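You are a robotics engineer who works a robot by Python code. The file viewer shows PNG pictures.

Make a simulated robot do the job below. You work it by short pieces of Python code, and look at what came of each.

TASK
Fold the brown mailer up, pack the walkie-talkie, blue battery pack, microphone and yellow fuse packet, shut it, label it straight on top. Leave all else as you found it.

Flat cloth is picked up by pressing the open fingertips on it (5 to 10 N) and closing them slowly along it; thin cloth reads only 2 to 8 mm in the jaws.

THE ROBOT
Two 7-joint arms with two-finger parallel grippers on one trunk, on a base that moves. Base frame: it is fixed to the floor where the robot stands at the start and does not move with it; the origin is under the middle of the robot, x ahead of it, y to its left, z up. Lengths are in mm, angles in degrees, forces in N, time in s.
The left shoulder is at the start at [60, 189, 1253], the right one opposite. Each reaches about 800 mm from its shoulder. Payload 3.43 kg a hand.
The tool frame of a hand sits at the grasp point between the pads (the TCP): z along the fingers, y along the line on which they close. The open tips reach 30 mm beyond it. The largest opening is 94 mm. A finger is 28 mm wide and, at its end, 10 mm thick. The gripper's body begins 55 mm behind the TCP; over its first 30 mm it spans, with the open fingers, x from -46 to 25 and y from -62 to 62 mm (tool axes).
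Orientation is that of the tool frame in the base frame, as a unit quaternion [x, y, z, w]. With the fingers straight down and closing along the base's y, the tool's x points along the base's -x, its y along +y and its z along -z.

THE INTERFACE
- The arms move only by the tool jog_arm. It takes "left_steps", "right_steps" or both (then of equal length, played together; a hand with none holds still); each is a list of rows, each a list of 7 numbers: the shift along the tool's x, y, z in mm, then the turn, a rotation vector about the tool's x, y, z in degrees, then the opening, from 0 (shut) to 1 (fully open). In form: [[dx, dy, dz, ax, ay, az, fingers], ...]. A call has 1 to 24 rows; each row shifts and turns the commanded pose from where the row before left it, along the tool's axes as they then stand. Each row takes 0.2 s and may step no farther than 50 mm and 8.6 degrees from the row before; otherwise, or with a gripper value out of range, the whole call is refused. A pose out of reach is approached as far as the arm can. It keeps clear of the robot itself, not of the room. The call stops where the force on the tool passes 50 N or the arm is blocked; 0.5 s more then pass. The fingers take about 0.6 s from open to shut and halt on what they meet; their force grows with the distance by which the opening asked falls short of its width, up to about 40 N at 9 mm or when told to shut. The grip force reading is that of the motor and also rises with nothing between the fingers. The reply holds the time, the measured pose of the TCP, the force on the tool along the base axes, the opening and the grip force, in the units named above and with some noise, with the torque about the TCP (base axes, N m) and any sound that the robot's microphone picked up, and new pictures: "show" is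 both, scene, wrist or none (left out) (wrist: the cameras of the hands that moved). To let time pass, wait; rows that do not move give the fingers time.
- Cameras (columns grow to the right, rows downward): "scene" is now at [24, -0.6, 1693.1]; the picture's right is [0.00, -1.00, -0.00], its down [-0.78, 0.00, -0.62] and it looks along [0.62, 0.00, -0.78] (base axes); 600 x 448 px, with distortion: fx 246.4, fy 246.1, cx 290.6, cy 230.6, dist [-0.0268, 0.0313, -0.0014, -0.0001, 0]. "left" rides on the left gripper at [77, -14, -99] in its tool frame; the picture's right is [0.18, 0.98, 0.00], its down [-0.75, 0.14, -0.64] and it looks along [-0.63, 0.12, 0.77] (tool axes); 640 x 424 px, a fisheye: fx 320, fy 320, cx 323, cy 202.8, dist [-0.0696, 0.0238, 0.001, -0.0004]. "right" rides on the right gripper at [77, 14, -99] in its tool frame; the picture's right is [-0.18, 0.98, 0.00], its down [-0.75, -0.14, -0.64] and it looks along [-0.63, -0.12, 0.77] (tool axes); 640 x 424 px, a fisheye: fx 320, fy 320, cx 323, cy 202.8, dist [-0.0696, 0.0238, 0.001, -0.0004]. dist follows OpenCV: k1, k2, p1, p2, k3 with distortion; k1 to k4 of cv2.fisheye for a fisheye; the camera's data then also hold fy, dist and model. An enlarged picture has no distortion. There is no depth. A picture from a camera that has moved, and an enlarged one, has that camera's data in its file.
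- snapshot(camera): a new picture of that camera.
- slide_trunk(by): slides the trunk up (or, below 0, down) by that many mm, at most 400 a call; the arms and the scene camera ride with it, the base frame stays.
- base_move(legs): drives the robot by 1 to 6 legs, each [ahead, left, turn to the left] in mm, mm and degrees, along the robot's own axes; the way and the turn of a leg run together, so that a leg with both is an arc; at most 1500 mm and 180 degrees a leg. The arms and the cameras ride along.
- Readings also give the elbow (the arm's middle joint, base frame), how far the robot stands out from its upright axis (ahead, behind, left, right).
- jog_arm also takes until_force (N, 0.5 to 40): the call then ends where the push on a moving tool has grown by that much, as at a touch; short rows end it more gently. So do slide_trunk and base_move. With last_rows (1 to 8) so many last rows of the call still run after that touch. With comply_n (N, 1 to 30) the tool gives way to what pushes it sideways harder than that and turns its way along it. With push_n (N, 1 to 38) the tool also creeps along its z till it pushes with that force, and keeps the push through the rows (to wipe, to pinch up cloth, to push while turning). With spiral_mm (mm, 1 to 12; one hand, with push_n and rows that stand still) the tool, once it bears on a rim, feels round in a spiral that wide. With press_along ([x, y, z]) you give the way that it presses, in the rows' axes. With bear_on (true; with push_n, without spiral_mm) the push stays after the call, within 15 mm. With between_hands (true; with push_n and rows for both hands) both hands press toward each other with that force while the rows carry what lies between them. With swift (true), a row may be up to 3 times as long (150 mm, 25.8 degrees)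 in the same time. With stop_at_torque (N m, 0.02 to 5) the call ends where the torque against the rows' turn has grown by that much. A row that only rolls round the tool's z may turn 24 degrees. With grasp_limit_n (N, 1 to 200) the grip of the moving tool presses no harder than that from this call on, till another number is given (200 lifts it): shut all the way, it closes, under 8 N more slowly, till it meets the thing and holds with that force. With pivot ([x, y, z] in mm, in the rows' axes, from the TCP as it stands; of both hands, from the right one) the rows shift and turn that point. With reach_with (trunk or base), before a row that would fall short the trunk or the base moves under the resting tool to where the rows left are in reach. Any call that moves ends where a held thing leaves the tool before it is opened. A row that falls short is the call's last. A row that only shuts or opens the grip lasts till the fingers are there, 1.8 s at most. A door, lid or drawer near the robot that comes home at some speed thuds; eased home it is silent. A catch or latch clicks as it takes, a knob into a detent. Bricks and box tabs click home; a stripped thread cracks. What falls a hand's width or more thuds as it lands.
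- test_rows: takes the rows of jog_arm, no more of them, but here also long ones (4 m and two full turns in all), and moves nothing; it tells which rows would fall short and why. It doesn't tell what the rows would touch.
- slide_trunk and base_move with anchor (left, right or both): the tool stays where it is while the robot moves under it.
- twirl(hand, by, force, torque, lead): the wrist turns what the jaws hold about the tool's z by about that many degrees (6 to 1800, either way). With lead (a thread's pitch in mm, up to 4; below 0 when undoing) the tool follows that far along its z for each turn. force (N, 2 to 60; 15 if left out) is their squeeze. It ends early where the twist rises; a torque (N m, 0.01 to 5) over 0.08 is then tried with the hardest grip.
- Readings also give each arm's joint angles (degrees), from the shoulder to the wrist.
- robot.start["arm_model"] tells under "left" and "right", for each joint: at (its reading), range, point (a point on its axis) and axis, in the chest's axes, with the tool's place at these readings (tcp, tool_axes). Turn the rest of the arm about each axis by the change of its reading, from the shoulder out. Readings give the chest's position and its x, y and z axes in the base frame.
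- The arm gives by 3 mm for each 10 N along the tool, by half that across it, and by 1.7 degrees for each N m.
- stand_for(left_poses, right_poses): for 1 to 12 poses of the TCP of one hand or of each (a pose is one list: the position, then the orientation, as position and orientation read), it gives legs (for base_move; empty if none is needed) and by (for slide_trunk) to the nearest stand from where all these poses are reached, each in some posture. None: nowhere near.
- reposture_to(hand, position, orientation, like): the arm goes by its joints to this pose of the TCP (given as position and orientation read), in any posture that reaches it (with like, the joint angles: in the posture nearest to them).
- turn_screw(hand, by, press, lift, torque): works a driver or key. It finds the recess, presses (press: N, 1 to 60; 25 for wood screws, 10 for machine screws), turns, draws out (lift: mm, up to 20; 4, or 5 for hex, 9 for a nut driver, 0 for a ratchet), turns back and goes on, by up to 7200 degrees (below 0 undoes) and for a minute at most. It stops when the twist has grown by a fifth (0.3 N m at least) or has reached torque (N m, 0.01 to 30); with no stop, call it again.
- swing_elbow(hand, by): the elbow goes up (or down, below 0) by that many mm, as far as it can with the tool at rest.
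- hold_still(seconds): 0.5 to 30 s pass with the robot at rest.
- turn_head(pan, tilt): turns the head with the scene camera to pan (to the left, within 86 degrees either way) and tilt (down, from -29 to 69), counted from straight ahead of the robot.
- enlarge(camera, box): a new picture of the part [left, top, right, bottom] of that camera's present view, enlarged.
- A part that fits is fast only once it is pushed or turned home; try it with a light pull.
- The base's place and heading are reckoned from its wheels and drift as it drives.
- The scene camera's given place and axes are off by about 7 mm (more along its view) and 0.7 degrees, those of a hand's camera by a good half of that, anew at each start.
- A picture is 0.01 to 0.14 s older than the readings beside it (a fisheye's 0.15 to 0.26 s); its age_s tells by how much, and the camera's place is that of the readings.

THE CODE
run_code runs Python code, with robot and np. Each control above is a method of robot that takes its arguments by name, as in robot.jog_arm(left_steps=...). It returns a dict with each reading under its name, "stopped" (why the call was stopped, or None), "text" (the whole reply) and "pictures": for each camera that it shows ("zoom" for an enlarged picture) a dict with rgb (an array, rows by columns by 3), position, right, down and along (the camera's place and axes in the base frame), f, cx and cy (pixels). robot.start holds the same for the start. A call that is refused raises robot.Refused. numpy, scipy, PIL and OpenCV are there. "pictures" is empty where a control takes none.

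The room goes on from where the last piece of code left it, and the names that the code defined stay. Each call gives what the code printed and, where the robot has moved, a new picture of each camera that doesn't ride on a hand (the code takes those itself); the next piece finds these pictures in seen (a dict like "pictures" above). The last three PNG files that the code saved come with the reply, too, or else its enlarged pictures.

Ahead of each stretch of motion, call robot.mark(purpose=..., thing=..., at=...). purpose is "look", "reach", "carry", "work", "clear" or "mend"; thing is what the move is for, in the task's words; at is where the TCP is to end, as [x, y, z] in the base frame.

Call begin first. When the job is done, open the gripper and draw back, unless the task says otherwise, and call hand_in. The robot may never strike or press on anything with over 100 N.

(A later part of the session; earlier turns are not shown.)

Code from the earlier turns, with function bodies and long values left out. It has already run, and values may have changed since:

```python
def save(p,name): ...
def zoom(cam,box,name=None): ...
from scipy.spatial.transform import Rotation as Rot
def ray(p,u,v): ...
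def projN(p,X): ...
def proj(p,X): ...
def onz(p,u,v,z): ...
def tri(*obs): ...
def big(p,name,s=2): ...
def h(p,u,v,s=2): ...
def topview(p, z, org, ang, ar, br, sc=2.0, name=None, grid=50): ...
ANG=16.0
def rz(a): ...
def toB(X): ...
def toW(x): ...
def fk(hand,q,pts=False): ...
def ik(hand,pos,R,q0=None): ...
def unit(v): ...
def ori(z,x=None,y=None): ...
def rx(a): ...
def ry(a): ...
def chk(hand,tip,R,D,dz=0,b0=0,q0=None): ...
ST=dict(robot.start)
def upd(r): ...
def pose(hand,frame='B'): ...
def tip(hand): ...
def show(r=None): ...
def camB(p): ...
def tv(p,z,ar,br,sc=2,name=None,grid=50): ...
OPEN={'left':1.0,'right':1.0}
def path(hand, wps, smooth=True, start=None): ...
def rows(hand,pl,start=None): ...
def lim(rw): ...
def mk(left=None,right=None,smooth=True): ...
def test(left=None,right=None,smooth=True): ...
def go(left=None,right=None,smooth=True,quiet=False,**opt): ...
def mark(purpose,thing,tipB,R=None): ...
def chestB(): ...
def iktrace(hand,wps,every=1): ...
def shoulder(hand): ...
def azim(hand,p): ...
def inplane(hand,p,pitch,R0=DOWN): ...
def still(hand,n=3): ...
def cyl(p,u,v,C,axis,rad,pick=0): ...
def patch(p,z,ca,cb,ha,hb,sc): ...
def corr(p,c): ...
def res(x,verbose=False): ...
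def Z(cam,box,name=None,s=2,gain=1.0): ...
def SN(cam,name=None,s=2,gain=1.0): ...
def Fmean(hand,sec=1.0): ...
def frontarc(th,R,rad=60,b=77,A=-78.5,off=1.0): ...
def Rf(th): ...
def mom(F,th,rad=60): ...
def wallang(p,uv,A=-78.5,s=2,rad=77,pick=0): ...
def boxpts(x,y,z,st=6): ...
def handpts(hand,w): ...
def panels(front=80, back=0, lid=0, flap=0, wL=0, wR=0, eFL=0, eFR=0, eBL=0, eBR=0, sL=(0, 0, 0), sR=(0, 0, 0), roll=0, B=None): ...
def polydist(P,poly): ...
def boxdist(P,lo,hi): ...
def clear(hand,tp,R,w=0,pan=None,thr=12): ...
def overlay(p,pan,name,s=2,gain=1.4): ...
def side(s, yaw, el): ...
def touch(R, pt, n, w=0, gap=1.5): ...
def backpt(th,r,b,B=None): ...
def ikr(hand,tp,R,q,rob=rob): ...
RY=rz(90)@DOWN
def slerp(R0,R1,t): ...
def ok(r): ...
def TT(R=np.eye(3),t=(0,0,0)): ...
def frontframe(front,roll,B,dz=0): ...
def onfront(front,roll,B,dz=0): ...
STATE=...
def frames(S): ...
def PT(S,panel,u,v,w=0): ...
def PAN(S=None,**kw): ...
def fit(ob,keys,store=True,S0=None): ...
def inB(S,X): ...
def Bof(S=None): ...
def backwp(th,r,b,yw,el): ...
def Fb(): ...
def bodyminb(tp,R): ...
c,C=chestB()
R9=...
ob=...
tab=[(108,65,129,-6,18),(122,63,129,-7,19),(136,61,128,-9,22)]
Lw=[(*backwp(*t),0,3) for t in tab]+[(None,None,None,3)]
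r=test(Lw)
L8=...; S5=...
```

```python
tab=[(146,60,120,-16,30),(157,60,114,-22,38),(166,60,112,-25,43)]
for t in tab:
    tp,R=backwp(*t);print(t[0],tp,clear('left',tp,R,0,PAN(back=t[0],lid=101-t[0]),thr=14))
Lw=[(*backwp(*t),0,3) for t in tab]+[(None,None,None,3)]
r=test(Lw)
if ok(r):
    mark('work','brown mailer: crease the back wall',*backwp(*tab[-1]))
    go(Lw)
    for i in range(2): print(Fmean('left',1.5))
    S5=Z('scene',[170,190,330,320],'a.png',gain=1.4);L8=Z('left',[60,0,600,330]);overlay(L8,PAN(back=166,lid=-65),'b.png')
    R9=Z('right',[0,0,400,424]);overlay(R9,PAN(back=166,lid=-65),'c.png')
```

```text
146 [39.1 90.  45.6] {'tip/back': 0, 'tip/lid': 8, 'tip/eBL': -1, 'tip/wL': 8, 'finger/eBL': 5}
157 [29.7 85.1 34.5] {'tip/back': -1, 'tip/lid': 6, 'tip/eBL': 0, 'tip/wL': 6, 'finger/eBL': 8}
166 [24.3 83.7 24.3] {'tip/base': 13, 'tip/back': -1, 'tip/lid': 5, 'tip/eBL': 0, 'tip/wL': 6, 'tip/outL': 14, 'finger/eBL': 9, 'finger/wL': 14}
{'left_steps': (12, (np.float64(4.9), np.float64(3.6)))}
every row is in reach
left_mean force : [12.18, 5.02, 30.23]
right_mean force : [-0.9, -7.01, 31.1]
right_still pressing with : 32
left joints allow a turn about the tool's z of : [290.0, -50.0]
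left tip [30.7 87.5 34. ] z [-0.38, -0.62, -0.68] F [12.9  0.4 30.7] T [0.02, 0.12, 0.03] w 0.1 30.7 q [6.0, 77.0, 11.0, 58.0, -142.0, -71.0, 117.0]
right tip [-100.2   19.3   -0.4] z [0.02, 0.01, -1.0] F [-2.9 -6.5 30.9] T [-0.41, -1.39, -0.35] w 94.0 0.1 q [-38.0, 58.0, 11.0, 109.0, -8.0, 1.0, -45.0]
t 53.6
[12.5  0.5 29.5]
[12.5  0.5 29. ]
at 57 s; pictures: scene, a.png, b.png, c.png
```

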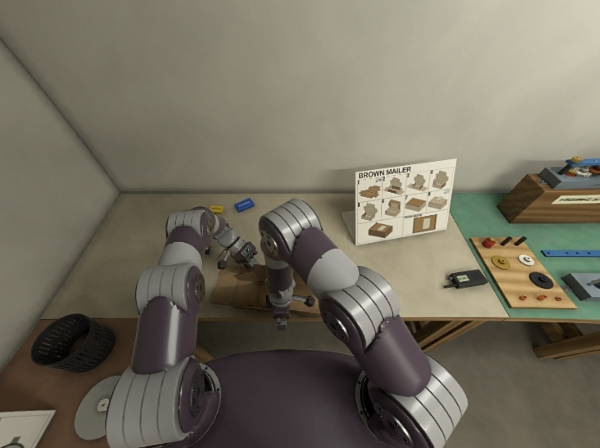

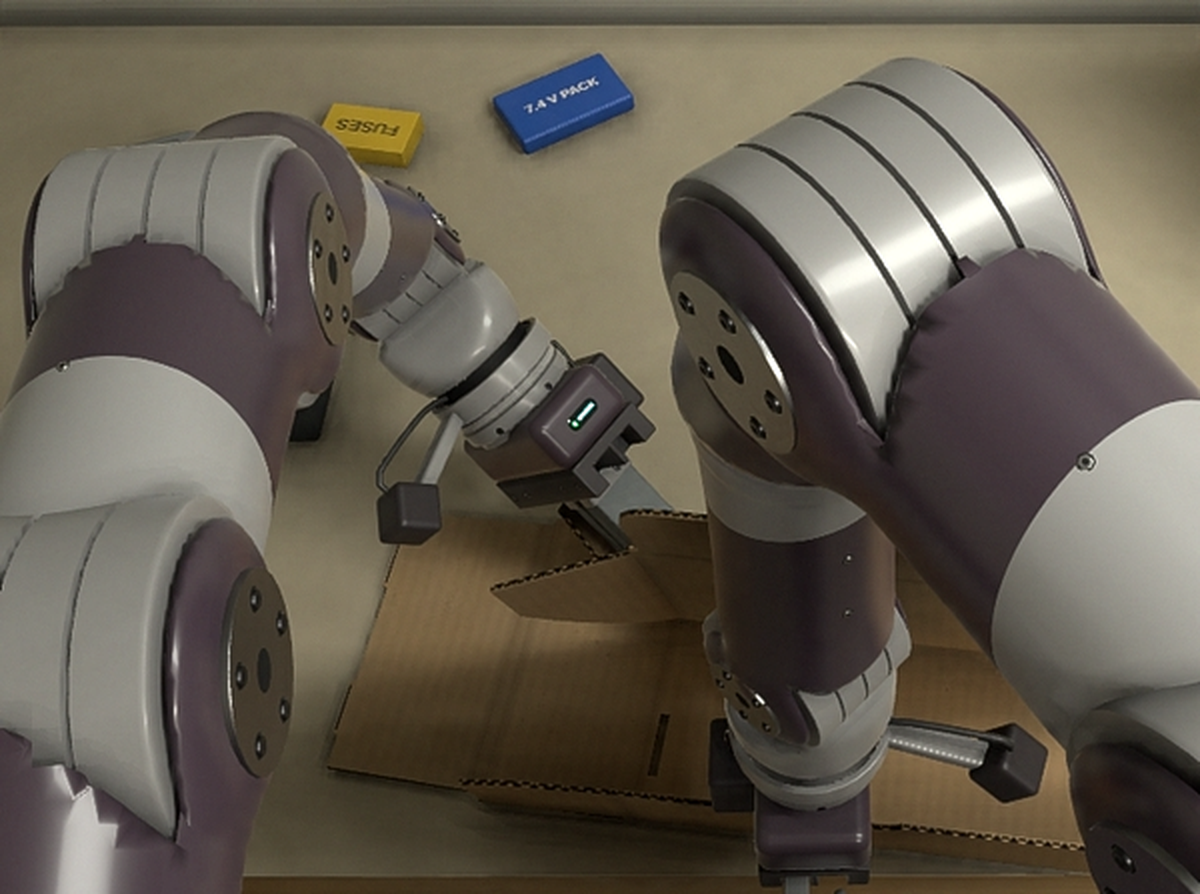

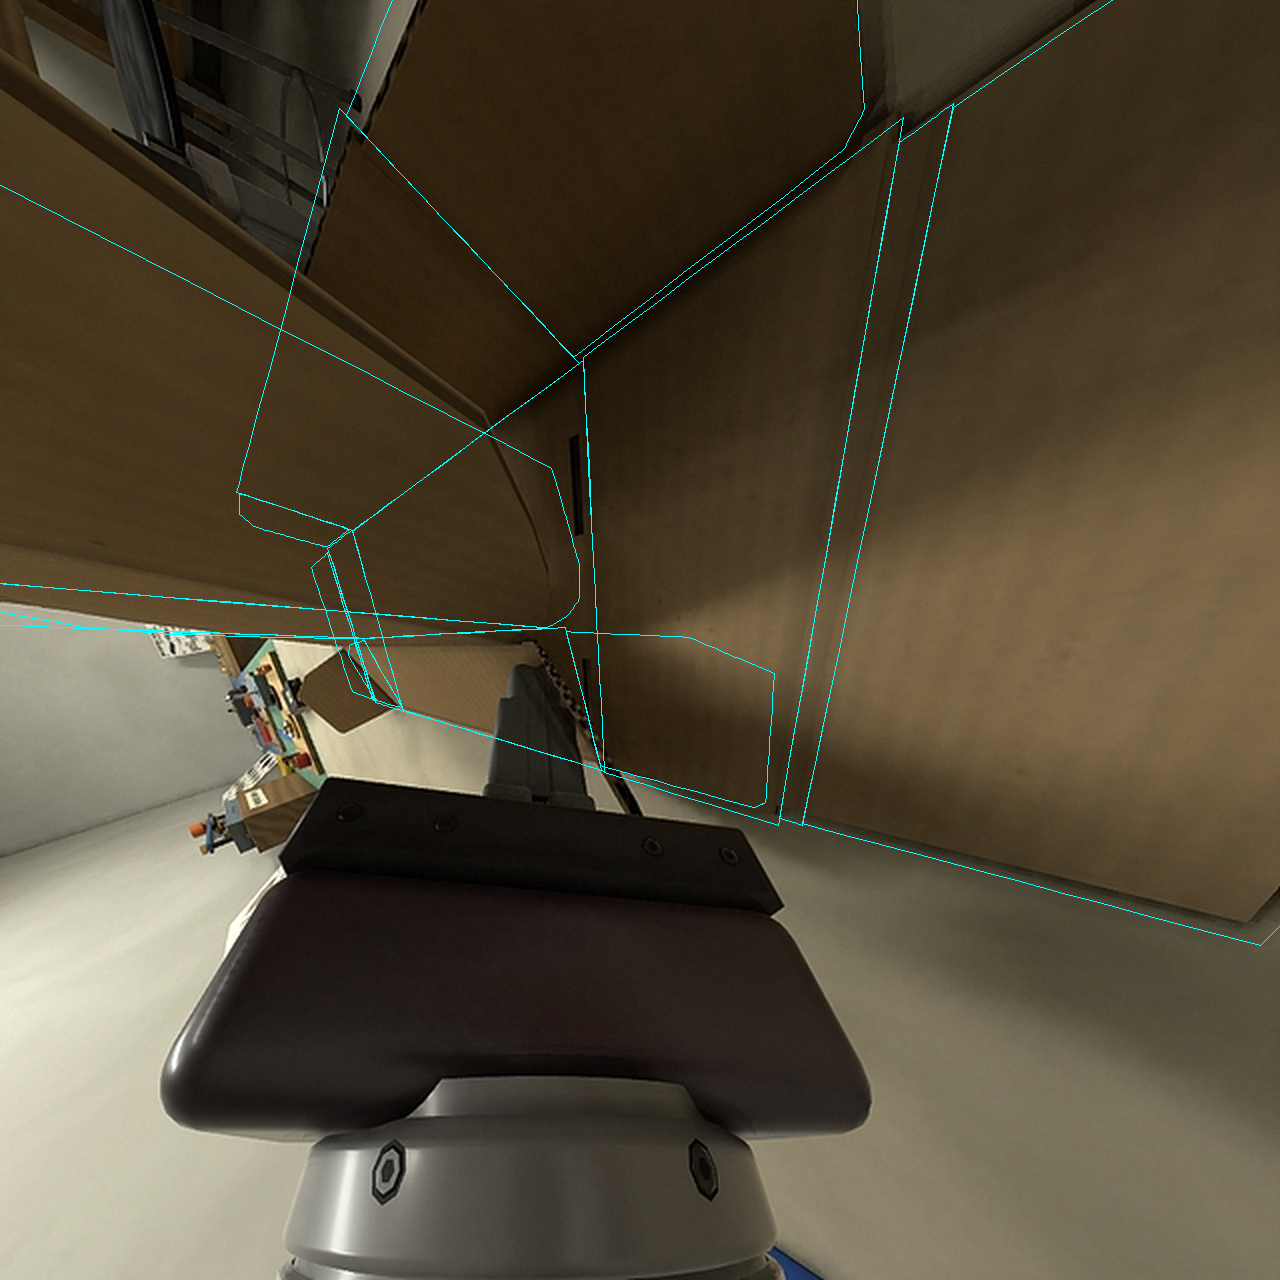

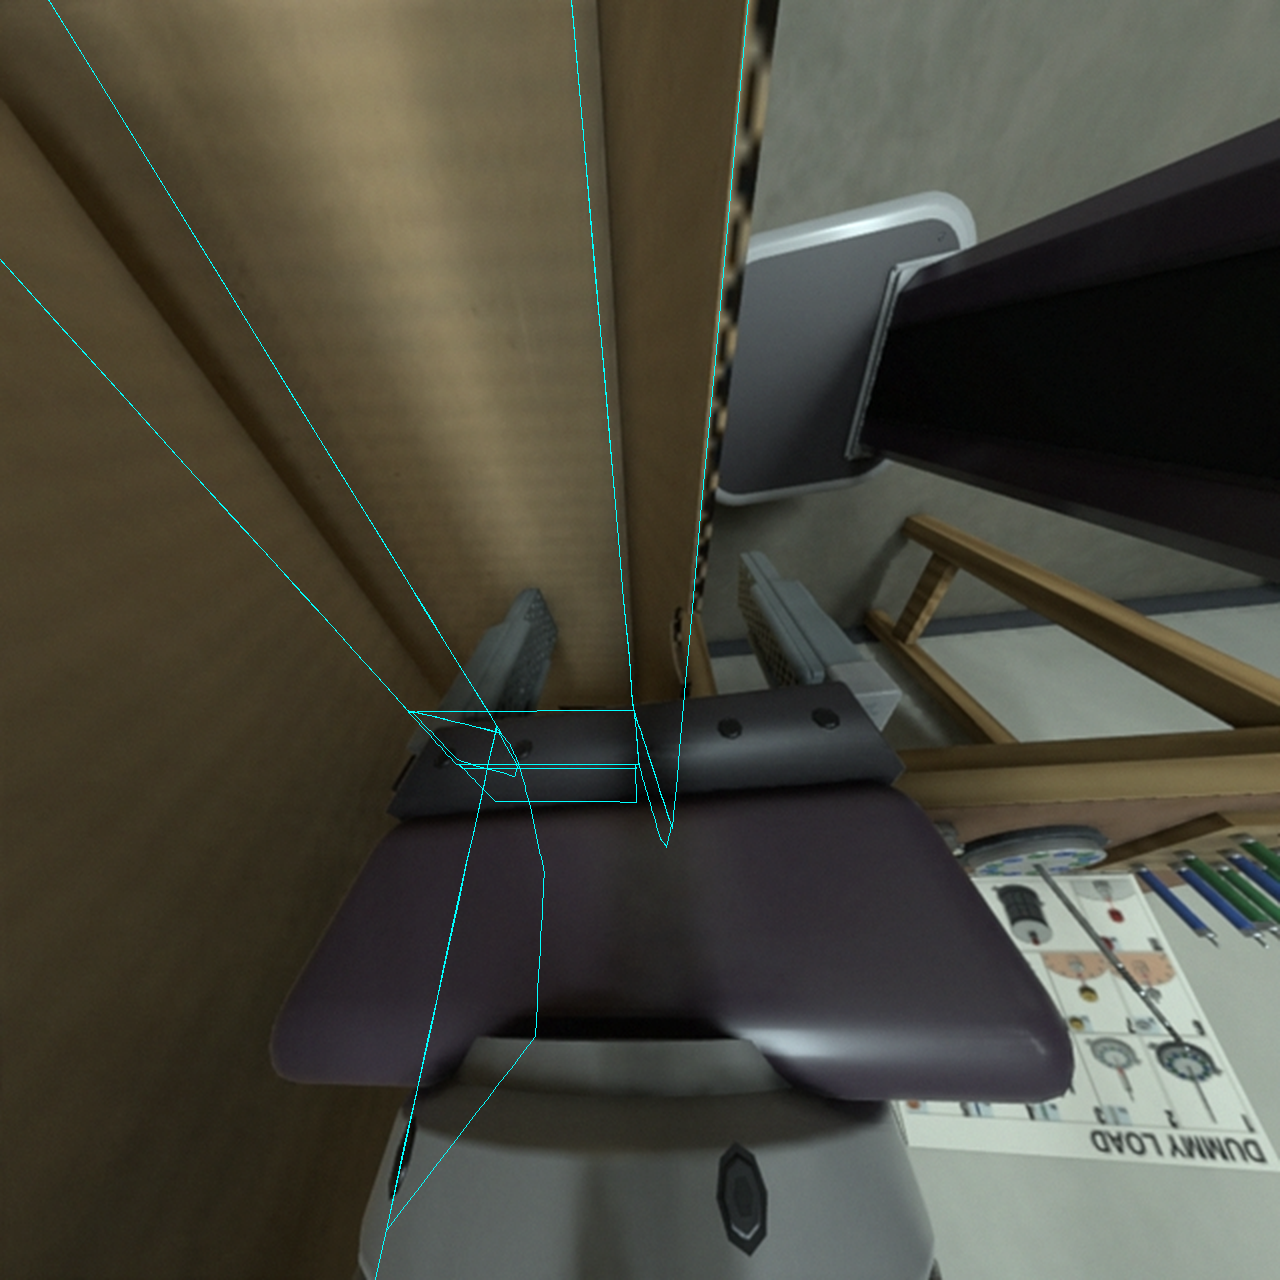

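```python
# the commanded pose lies deeper than the measured one under load: start the rows from it
CMD={}
_p,_R=backwp(166,60,112,-25,43);start=(_p-30*_R[:,2],_R)
def go2(hand,wps,start,smooth=True,**opt):
    rw=rows(hand,path(hand,wps,smooth,start),start)
    r=upd(robot.jog_arm(**{hand+'_steps':rw},**opt));OPEN[hand]=rw[-1][6];show(r);return r
tab=[(148,60,120,-16,30),(130,62,130,-9,21),(108,60,138,-7,19),(85,55,150,-4,20)]
for t in tab:
    tp,R=backwp(*t);print(t[0],tp,bodyminb(tp,R),clear('left',tp,R,0,PAN(back=t[0],lid=min(-30,99-t[0])),thr=14))
```

```text
148 [37.4 90.2 43.9] [ 73.7 155.  137.8] {'tip/back': 1, 'tip/lid': 8, 'tip/eBL': -1, 'tip/wL': 8, 'finger/eBL': 5}
130 [54.7 98.2 58.4] [ 87.6 183.2 144.4] {'tip/back': 7, 'tip/lid': 14, 'tip/eBL': -1, 'tip/wL': 10, 'finger/eBL': 2, 'wrist/disp': 12}
108 [ 79.9 103.2  62.6] [110.5 195.3 146.5] {'tip/back': 11, 'tip/eBL': -1, 'tip/wL': 13, 'finger/eBL': 2, 'wrist/disp': 6}
85 [104.7 112.3  53.9] [130.9 207.5 138.9] {'tip/eBL': 0, 'finger/eBL': 1, 'wrist/disp': 3}
at 57 s; pictures: none, as the robot has not moved
```

```python
tab=[(148,60,120,-16,30),(128,62,129,-9,22),(105,60,140,-6,26),(85,52,162,-3,33),(76,45,180,0,38)]
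for t in tab:
    tp,R=backwp(*t);print(t[0],tp,bodyminb(tp,R),clear('left',tp,R,0,PAN(back=t[0],lid=min(-30,99-t[0])),thr=16))
mark('clear','brown mailer: back wall',*backwp(*tab[-1]))
go2('left',[(*backwp(*t),0,n) for t,n in zip(tab,(3,3,3,3,3))]+[(None,None,None,3)],start)
S5=Z('scene',[170,190,330,320],'a.png',gain=1.4);L8=Z('left',[60,0,600,330],'b.png',gain=1.4)
R9=Z('right',[0,0,400,424],'c.png',gain=1.4)
```

```text
148 [37.4 90.2 43.9] [ 73.7 155.  137.8] {'tip/back': 1, 'tip/lid': 8, 'tip/eBL': -1, 'tip/wL': 8, 'finger/eBL': 5}
128 [56.6 96.9 59.3] [ 89.4 180.7 146.3] {'tip/back': 6, 'tip/lid': 13, 'tip/eBL': -1, 'tip/wL': 10, 'finger/eBL': 2}
105 [ 83.1 104.8  62.6] [111.3 187.2 153.3] {'tip/back': 11, 'tip/eBL': -1, 'tip/wL': 14, 'finger/eBL': 3, 'finger/wL': 15, 'body/wL': 10}
85 [105.9 124.2  50.9] [128.5 199.2 147. ] {'tip/eBL': 0, 'finger/eBL': 0}
76 [114.3 141.3  40.3] [132.8 210.  139.4] {'tip/eBL': -1, 'finger/eBL': -1}
left_mean force : [0.65, -0.23, -0.32]
right_mean force : [-0.23, -9.01, 33.53]
right_still pressing with : 32
left joints allow a turn about the tool's z of : [310.0, -40.0]
left tip [113.7 142.   38.8] z [-0.11, -0.78, -0.61] F [ 0.1 -0.3 -0.5] T [-0.0, -0.01, -0.01] w 0.1 30.7 q [16.0, 90.0, 2.0, 43.0, -132.0, -77.0, 131.0]
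right tip [-100.2   19.4   -0.4] z [0.02, 0.01, -1.0] F [-2.9 -8.6 33.4] T [-0.54, -1.62, -0.44] w 93.9 0.0 q [-38.0, 58.0, 11.0, 109.0, -8.0, 0.0, -45.0]
t 60.9
at 61 s; pictures: scene, a.png, b.png, c.png
```

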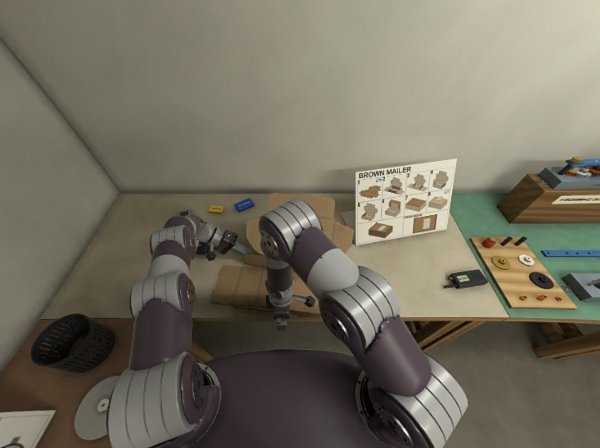

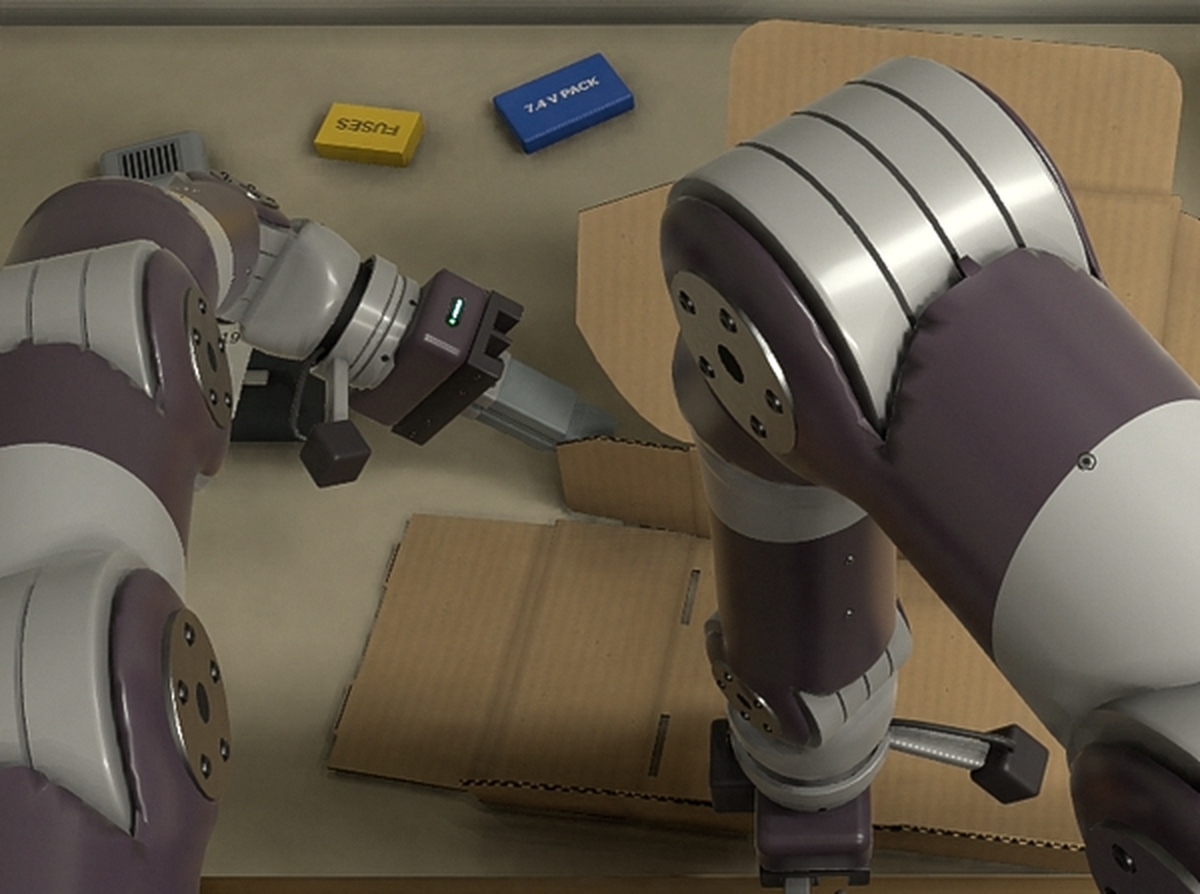

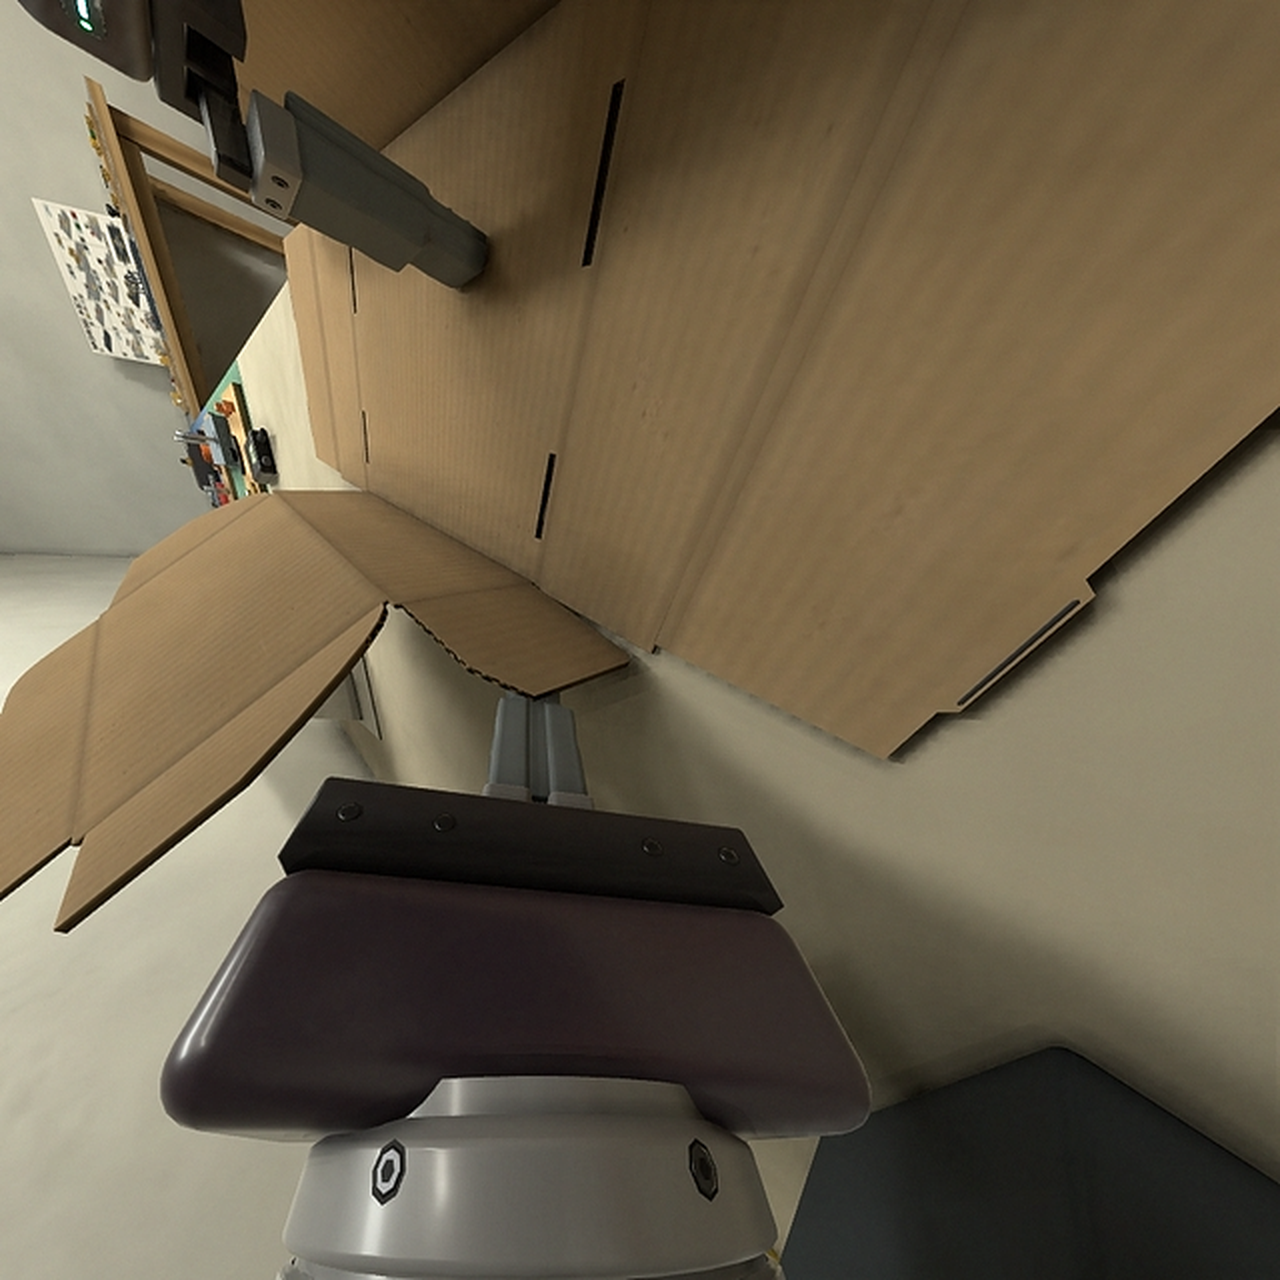

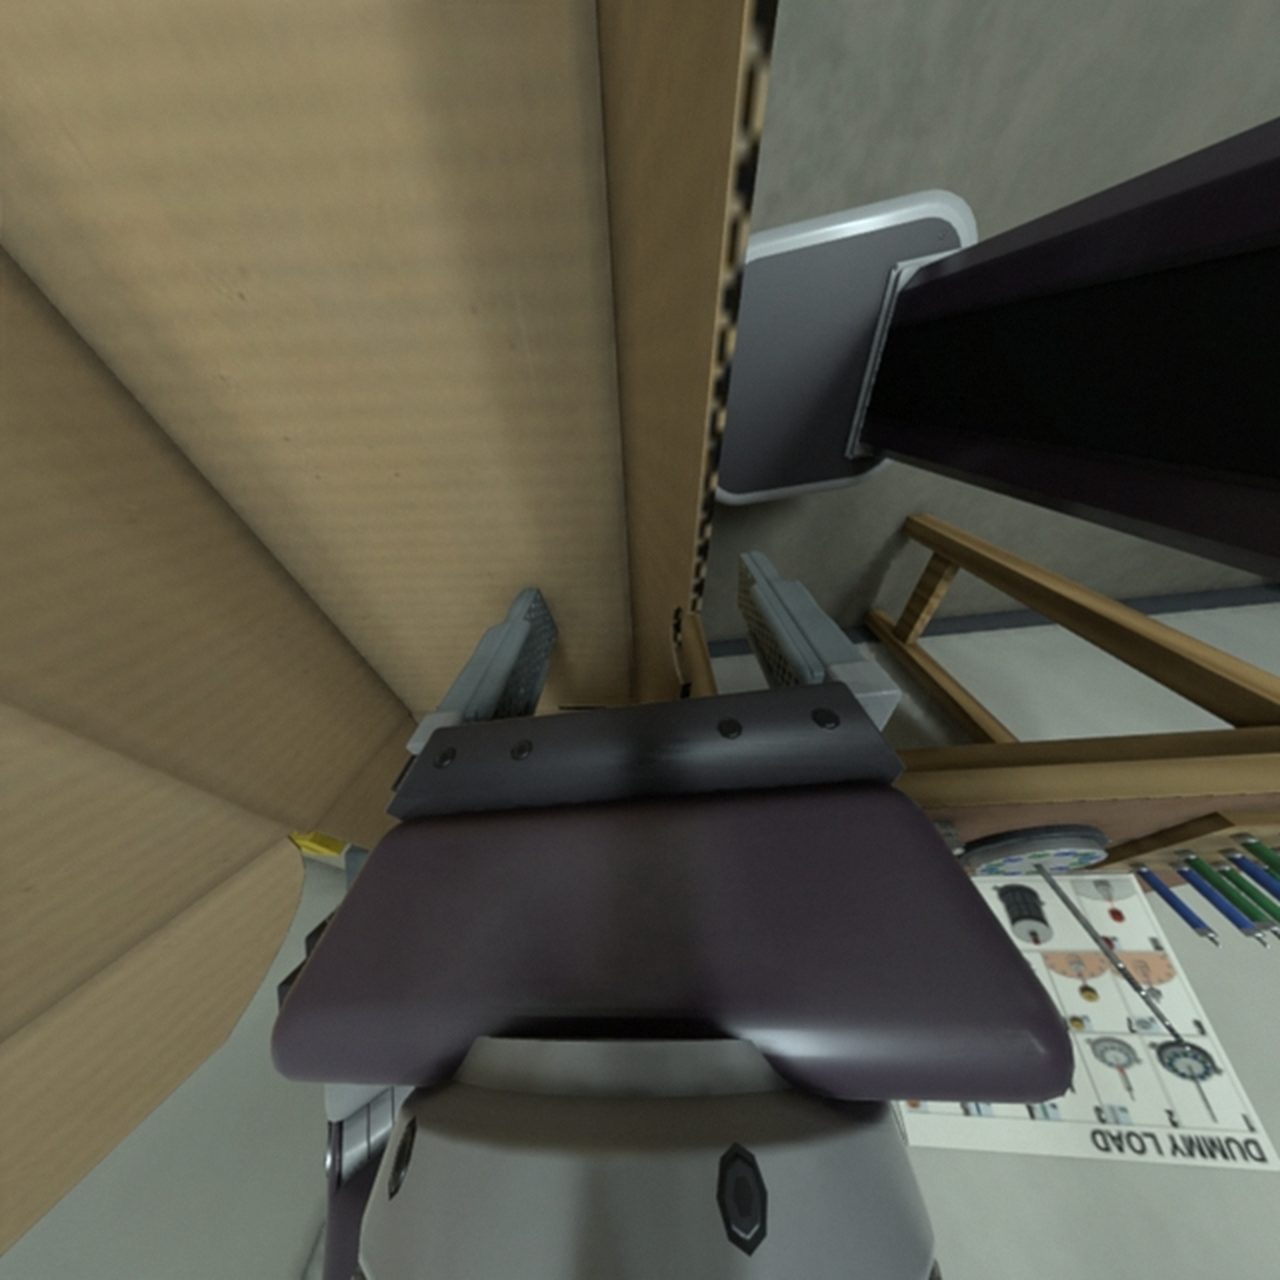

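```python
ob=[(L8,(538,539),'base',60,121.25),(L8,(552,454),'base',26.6,121.25),(L8,(587,266),'base',-26.6,121.25),(L8,(619,80),'base',-60,121.25),(L8,(355,312),'base',-26.6,-121.25),(L8,(367,462),'base',60,-121.25),(L8,(364,411),'base',26.6,-121.25),(L8,(535,693),'eBL',60,75.5),(L8,(55,928),'wL',130,68),(L8,(72,840),'lid',160,115),(L8,(385,604),'lid',1,117),(L8,(886,760),'inL',76,75),
(S5,(697,570),'base',60,121.25),(S5,(686,623),'base',26.6,121.25),(S5,(665,715),'base',-26.6,121.25),(S5,(654,774),'base',-60,121.25),(S5,(1182,196),'lid',160,-117),(S5,(579,212),'wL',130,68),(S5,(557,446),'eBL',60,75.5),(R9,(696,611),'front',-77.3,-10.5,0)]
STATE.update(back=80,lid=-35,wL=15)
fit(ob,['a','b','yaw','back','lid','wL','eBL','front'])
print(inB(STATE,tip('left')),clear('left',tip('left'),pose('left')[1],0,PAN(),thr=8))
print('hold',inB(STATE,tip('right')),inB(STATE,tip('right')+pose('right')[1]@[0,-52,0]))
```

```text
{'a': -14.4, 'b': -23.6, 'yaw': -6.9, 'back': 85.4, 'lid': -31.1, 'wL': 15.6, 'eBL': -4.9, 'front': 72.1} res [2.4 2.4 4.4 4.7 3.2 1.1 2.6 3.2 4.3 2.9 4.4 2.1 2.8 2.3 2.5 1.5 0.8 2.1 1.9 0.1]
[107.2 179.9  38.3] {'tip/eBL': 0, 'finger/eBL': -1}
hold [-90.4  32.4  -0.9] [-38.9  39.9   0.1]
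at 61 s; pictures: none, as the robot has not moved
```

```python
fit([o for o in ob if o[0] is L8],['a','b','yaw','back','lid','wL','eBL'])
print(inB(STATE,tip('left')))
from scipy.spatial import cKDTree
def cloud(hand,tp,R,w): return np.vstack(list(handpts(hand,w).values()))@R.T+(np.array(tp)-30*R[:,2])
def handgap(h1,tp,R,w):
    h2='right' if h1=='left' else 'left'
    return round(float(cKDTree(cloud(h2,tip(h2),pose(h2)[1],ST[h2+'_gripper_width'])).query(cloud(h1,tp,R,w))[0].min()))
def earwp(ear,phi,wall,u,v,yw,el):
    s=1 if ear[-1]=='L' else -1;key='back' if ear[1]=='B' else 'front'
    S=dict(STATE,**{ear:phi,key:wall});M=frames(S)[ear];R=rz(STATE['yaw'])@side(s,yw,el)
    pt=(M@np.array([u if key=='back' else -u,s*v,0,1.]))[:3];return touch(R,pt,M[:3,2]),R
tabE=[(15,88,30,54,0,38),(40,88,26,54,0,38),(65,88,25,54,2,38),(90,86,25,54,5,38),(115,84,24,55,10,39),(140,82,24,56,15,40),(162,80,24,58,20,41)]
q=np.array(ST['left_joint angles'])
for t in tabE:
    tp,R=earwp('eBL',*t);q,e=ik('left',C.T@(tp-30*R[:,2]-c),C.T@R,q)
    print(t[0],inB(STATE,tp),q,round(e),handgap('left',tp,R,0),clear('left',tp,R,0,PAN(back=t[1],eBL=t[0]),thr=10))
```

```text
{'a': -13.2, 'b': -22.4, 'yaw': -7.1, 'back': 86.4, 'lid': -32.1, 'wL': 15.7, 'eBL': -3.0} res [1.9 1.5 3.  3.3 2.6 0.7 2.  2.3 5.1 3.6 3.9 4.2]
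[105.6 178.8  38.3]
15 [ 83.9 181.6  31.9] [  16.6   84.5    7.2   51.2 -131.   -72.6  125.4] 0 158 {'tip/eBL': -1, 'finger/eBL': 2}
40 [ 59.2 176.4  28.8] [  17.3   79.2   11.6   58.6 -129.7  -68.7  119.9] 0 139 {'tip/eBL': -1, 'finger/eBL': 7}
65 [ 38.4 159.   28.5] [  16.7   73.1   16.6   66.9 -125.2  -63.3  114.4] 0 113 {'tip/eBL': -1}
90 [ 29.3 132.8  30.5] [  14.4   68.2   20.9   73.1 -118.1  -58.8  110. ] 0 86 {'tip/eBL': -1}
115 [ 30.3 110.6  31.1] [  11.6   64.1   24.6   77.8 -109.   -54.2  106.6] 0 69 {'tip/eBL': -1}
140 [39.5 90.5 31.5] [  8.2  61.4  27.1  80.1 -99.8 -50.9 104.7] 0 51 {'tip/eBL': -1}
162 [54.7 74.5 30.3] [  4.8  60.2  28.5  80.6 -91.5 -48.3 104.3] 0 25 {'tip/eBL': -1, 'finger/eBL': 10}
at 61 s; pictures: none, as the robot has not moved
```

```python
fit([o for o in ob if o[0] is L8],['a','b','yaw','dz','back','lid','wL','eBL'],store=False)
Lw=[(*earwp('eBL',*t),0,n) for t,n in zip(tabE,(2,2,2,2,2,2,3))]+[(None,None,None,5)]
r=test(Lw)
if ok(r):
    mark('work','brown mailer: left back ear in',*earwp('eBL',*tabE[-1]))
    go(Lw)
    S5=Z('scene',[170,190,330,320],'a.png',gain=1.4);L8=Z('left',[60,0,600,330]);overlay(L8,PAN(back=80,eBL=162),'b.png')
    R9=Z('right',[0,0,400,424]);overlay(R9,PAN(back=80,eBL=162),'c.png')
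```

```text
{'a': -13.6, 'b': -25.4, 'yaw': -6.9, 'dz': -4.3, 'back': 83.3, 'lid': -27.0, 'wL': 15.8, 'eBL': -3.4} res [0.3 0.3 1.5 1.4 1.1 2.5 1.  1.  1.3 0.5 0.7 1.1]
{'left_steps': (20, (np.float64(14.5), np.float64(2.5)))}
every row is in reach
left_mean force : [-0.43, -0.39, 0.28]
right_mean force : [-0.38, -8.1, 33.53]
right_still pressing with : 32
left joints allow a turn about the tool's z of : [310.0, -70.0]
left tip [50.3 45.4 30.9] z [0.17, -0.73, -0.66] F [-1.2 -0.2 -0.2] T [-0.02, 0.04, -0.06] w 0.1 30.1 q [5.0, 60.0, 28.0, 81.0, -91.0, -48.0, 104.0]
right tip [-100.2   19.5   -0.4] z [0.02, 0.01, -1.0] F [-2.5 -7.6 33.4] T [-0.48, -1.6, -0.49] w 93.9 0.0 q [-38.0, 58.0, 11.0, 109.0, -8.0, 0.0, -45.0]
t 65.0
at 65 s; pictures: scene, a.png, b.png, c.png
```

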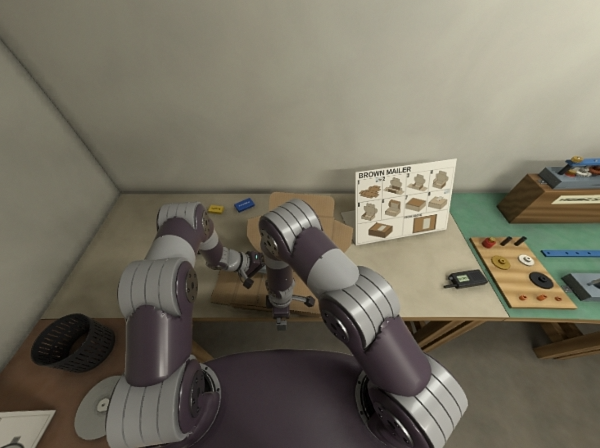

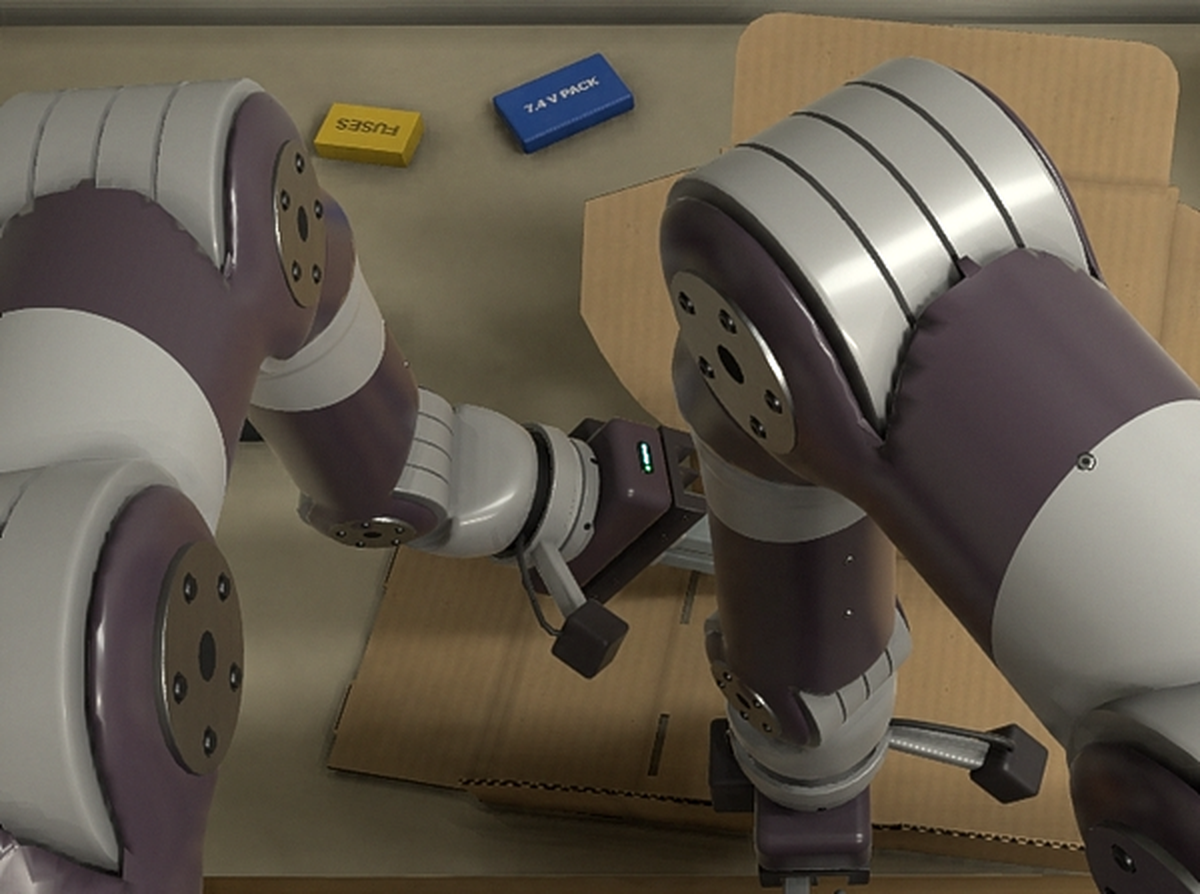

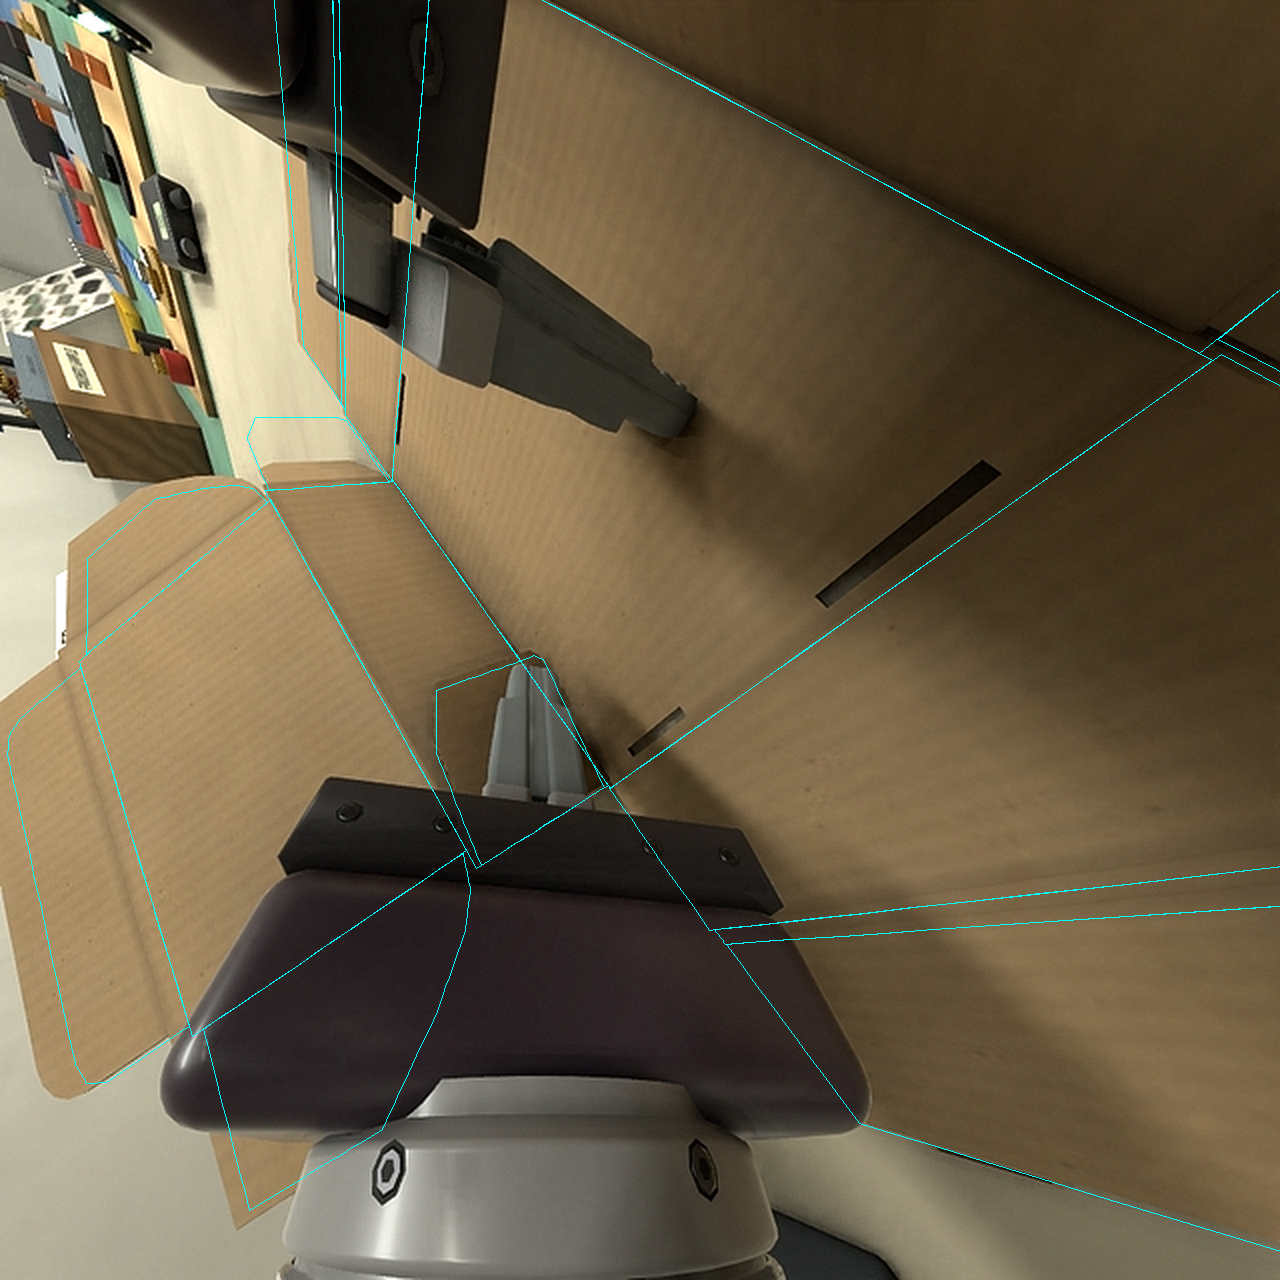

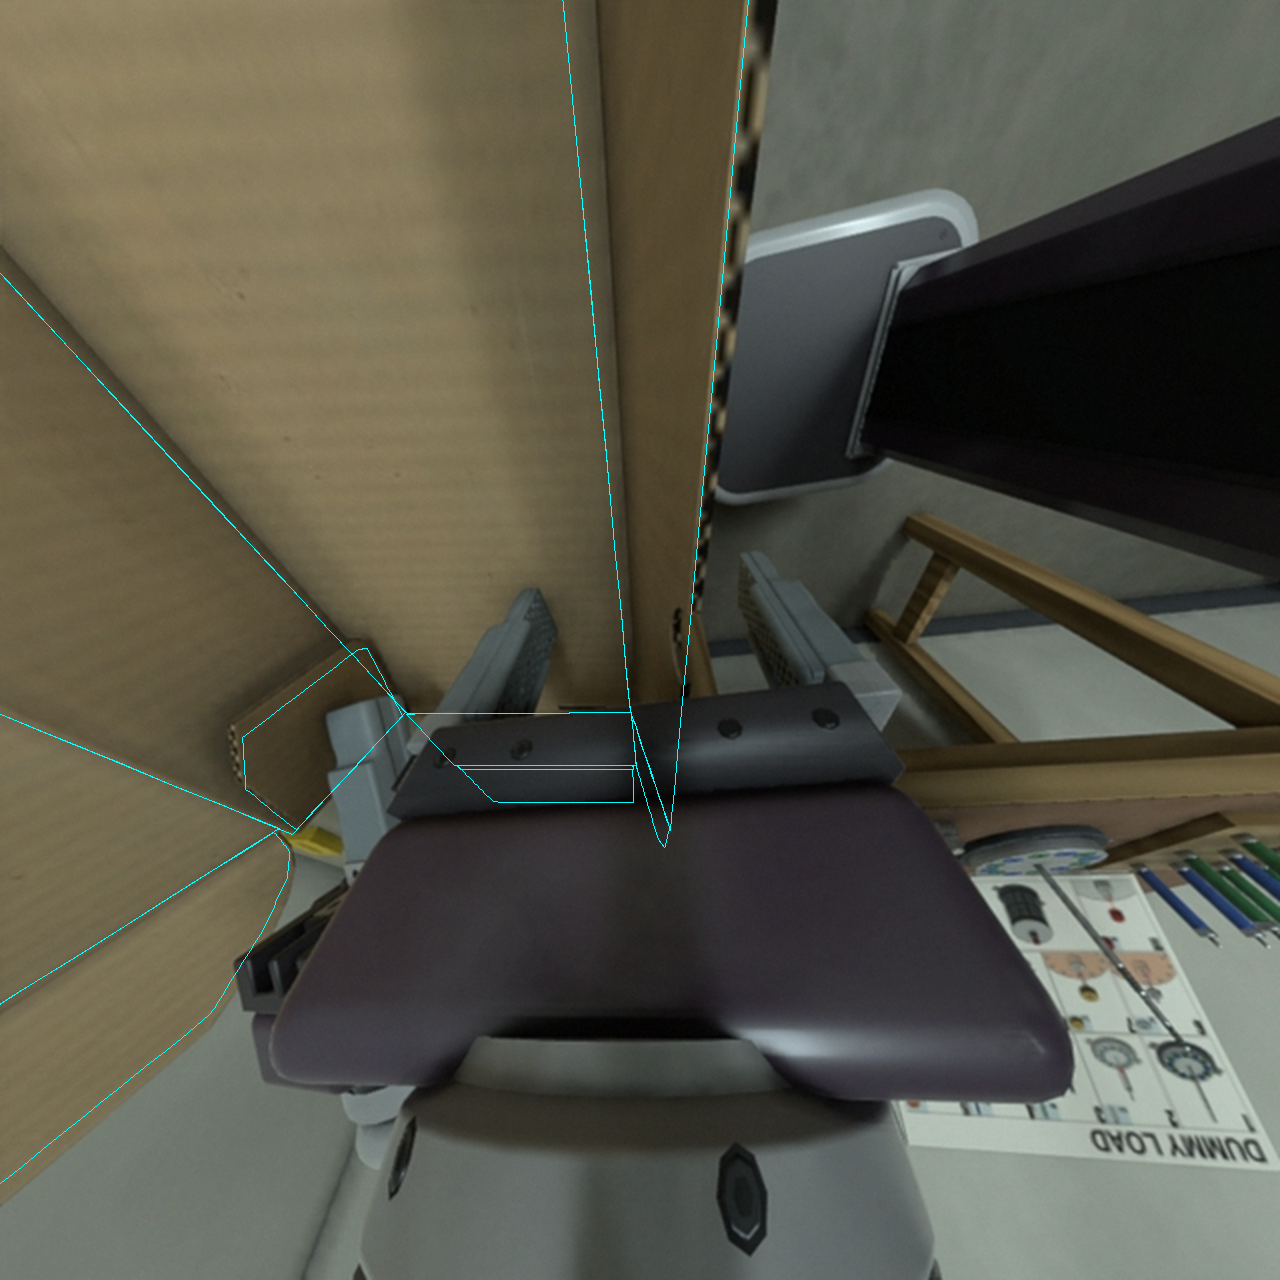

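```python
def cmdpose(hand,k=0.35):
    p,R=pose(hand);F=rz(ANG).T@np.array(ST[hand+'_contact_force']);T=rz(ANG).T@np.array(ST[hand+'_ft_torque'])
    if np.linalg.norm(F)<2.5: return p,R
    return p-k*F,Rot.from_rotvec(-np.radians(0.8)*T).as_matrix()@R
def mk(left=None,right=None,smooth=True):
    kw={}
    for hd,w in(('left',left),('right',right)):
        if w is not None:
            s=cmdpose(hd);kw[hd+'_steps']=rows(hd,path(hd,w,smooth,s),s)
    n=max(len(v) for v in kw.values())
    for k,v in kw.items():
        while len(v)<n: v.append([0,0,0,0,0,0,v[-1][6]])
    return kw
STATE.update(a=-14,b=-24,yaw=-6.9,back=78,eBL=85,dz=0)
def W(x,S=None): return (frames(dict(S or STATE,pitch=0,roll=0))['base']@np.r_[np.array(x,float)-[0,0,0.5],1])[:3]
RYb=rz(STATE['yaw'])@RY
Lw=[(*earwp('eBL',125,80,24,55,12,39),0,3),(W([18,135,33]),rz(-7)@side(1,5,38),0,2),(W([-15,205,42]),rz(-5)@side(1,0,39),0,3),(W([-85,240,48]),side(1,0,40),0,3)]
Rw=[(None,None,1,5),(W([-88,28,16]),slerp(RY,RYb,.3),1,2),(W([-81.3,-50,31]),RYb,0.75,4)]
for p,R,o in path('left',Lw): print(inB(STATE,p+30*R[:,2]),clear('left',p+30*R[:,2],R,0,PAN(),thr=10))
r=test(Lw,Rw)
```

```text
[49.4 82.5 32.4] {'finger/eBL': -1}
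[42.6 91.4 33.6] {'tip/eBL': 9, 'finger/eBL': -1}
[ 35.2 102.4  34. ] {'tip/eBL': -1, 'finger/eBL': -1}
[ 27.1 116.8  33.3] {'tip/eBL': -1, 'finger/eBL': -1}
[ 18.  135.   32.5] {'tip/eBL': -1, 'finger/eBL': 9}
[  8.3 157.9  34.3] {}
[ -2.4 183.7  38.1] {}
[-15.  205.   41.5] {}
[-32.8 220.1  43.8] {}
[-56.8 232.   45.8] {}
[-85.  240.   47.5] {}
{'left_steps': (11, (np.float64(29.9), np.float64(3.6))), 'right_steps': (11, (np.float64(28.0), np.float64(2.1)))}
every row is in reach
at 65 s; pictures: scene
```

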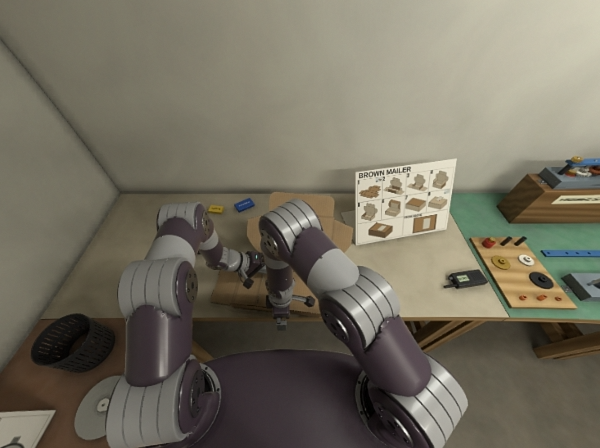

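```python
mark('reach','brown mailer: front wall and left front ear',W([-85,240,48]),side(1,0,40))
go(Lw,Rw)
S5=Z('scene',[170,190,330,320]);overlay(S5,PAN(),'a.png');L8=Z('left',[0,0,500,424]);overlay(L8,PAN(),'b.png')
R9=Z('right',[0,0,400,424]);overlay(R9,PAN(),'c.png')
```

```text
left joints allow a turn about the tool's z of : [280.0, -70.0]
right joints allow a turn about the tool's z of : [220.0, -270.0]
left tip [-68.5 223.4  48.3] z [0.0, -0.77, -0.64] F [ 0.3  0.1 -0.2] T [0.0, -0.02, 0.01] w 0.1 30.2 q [36.0, 58.0, 26.0, 88.0, -131.0, -55.0, 99.0]
right tip [-100.1  -65.2   35.3] z [0.0, -0.03, -1.0] F [ 0.3 -0.8 -0.3] T [0.0, 0.0, -0.01] w 70.5 0.1 q [-27.0, 36.0, 36.0, 106.0, -29.0, 3.0, -26.0]
t 68.4
at 68 s; pictures: scene, a.png, b.png, c.png
```

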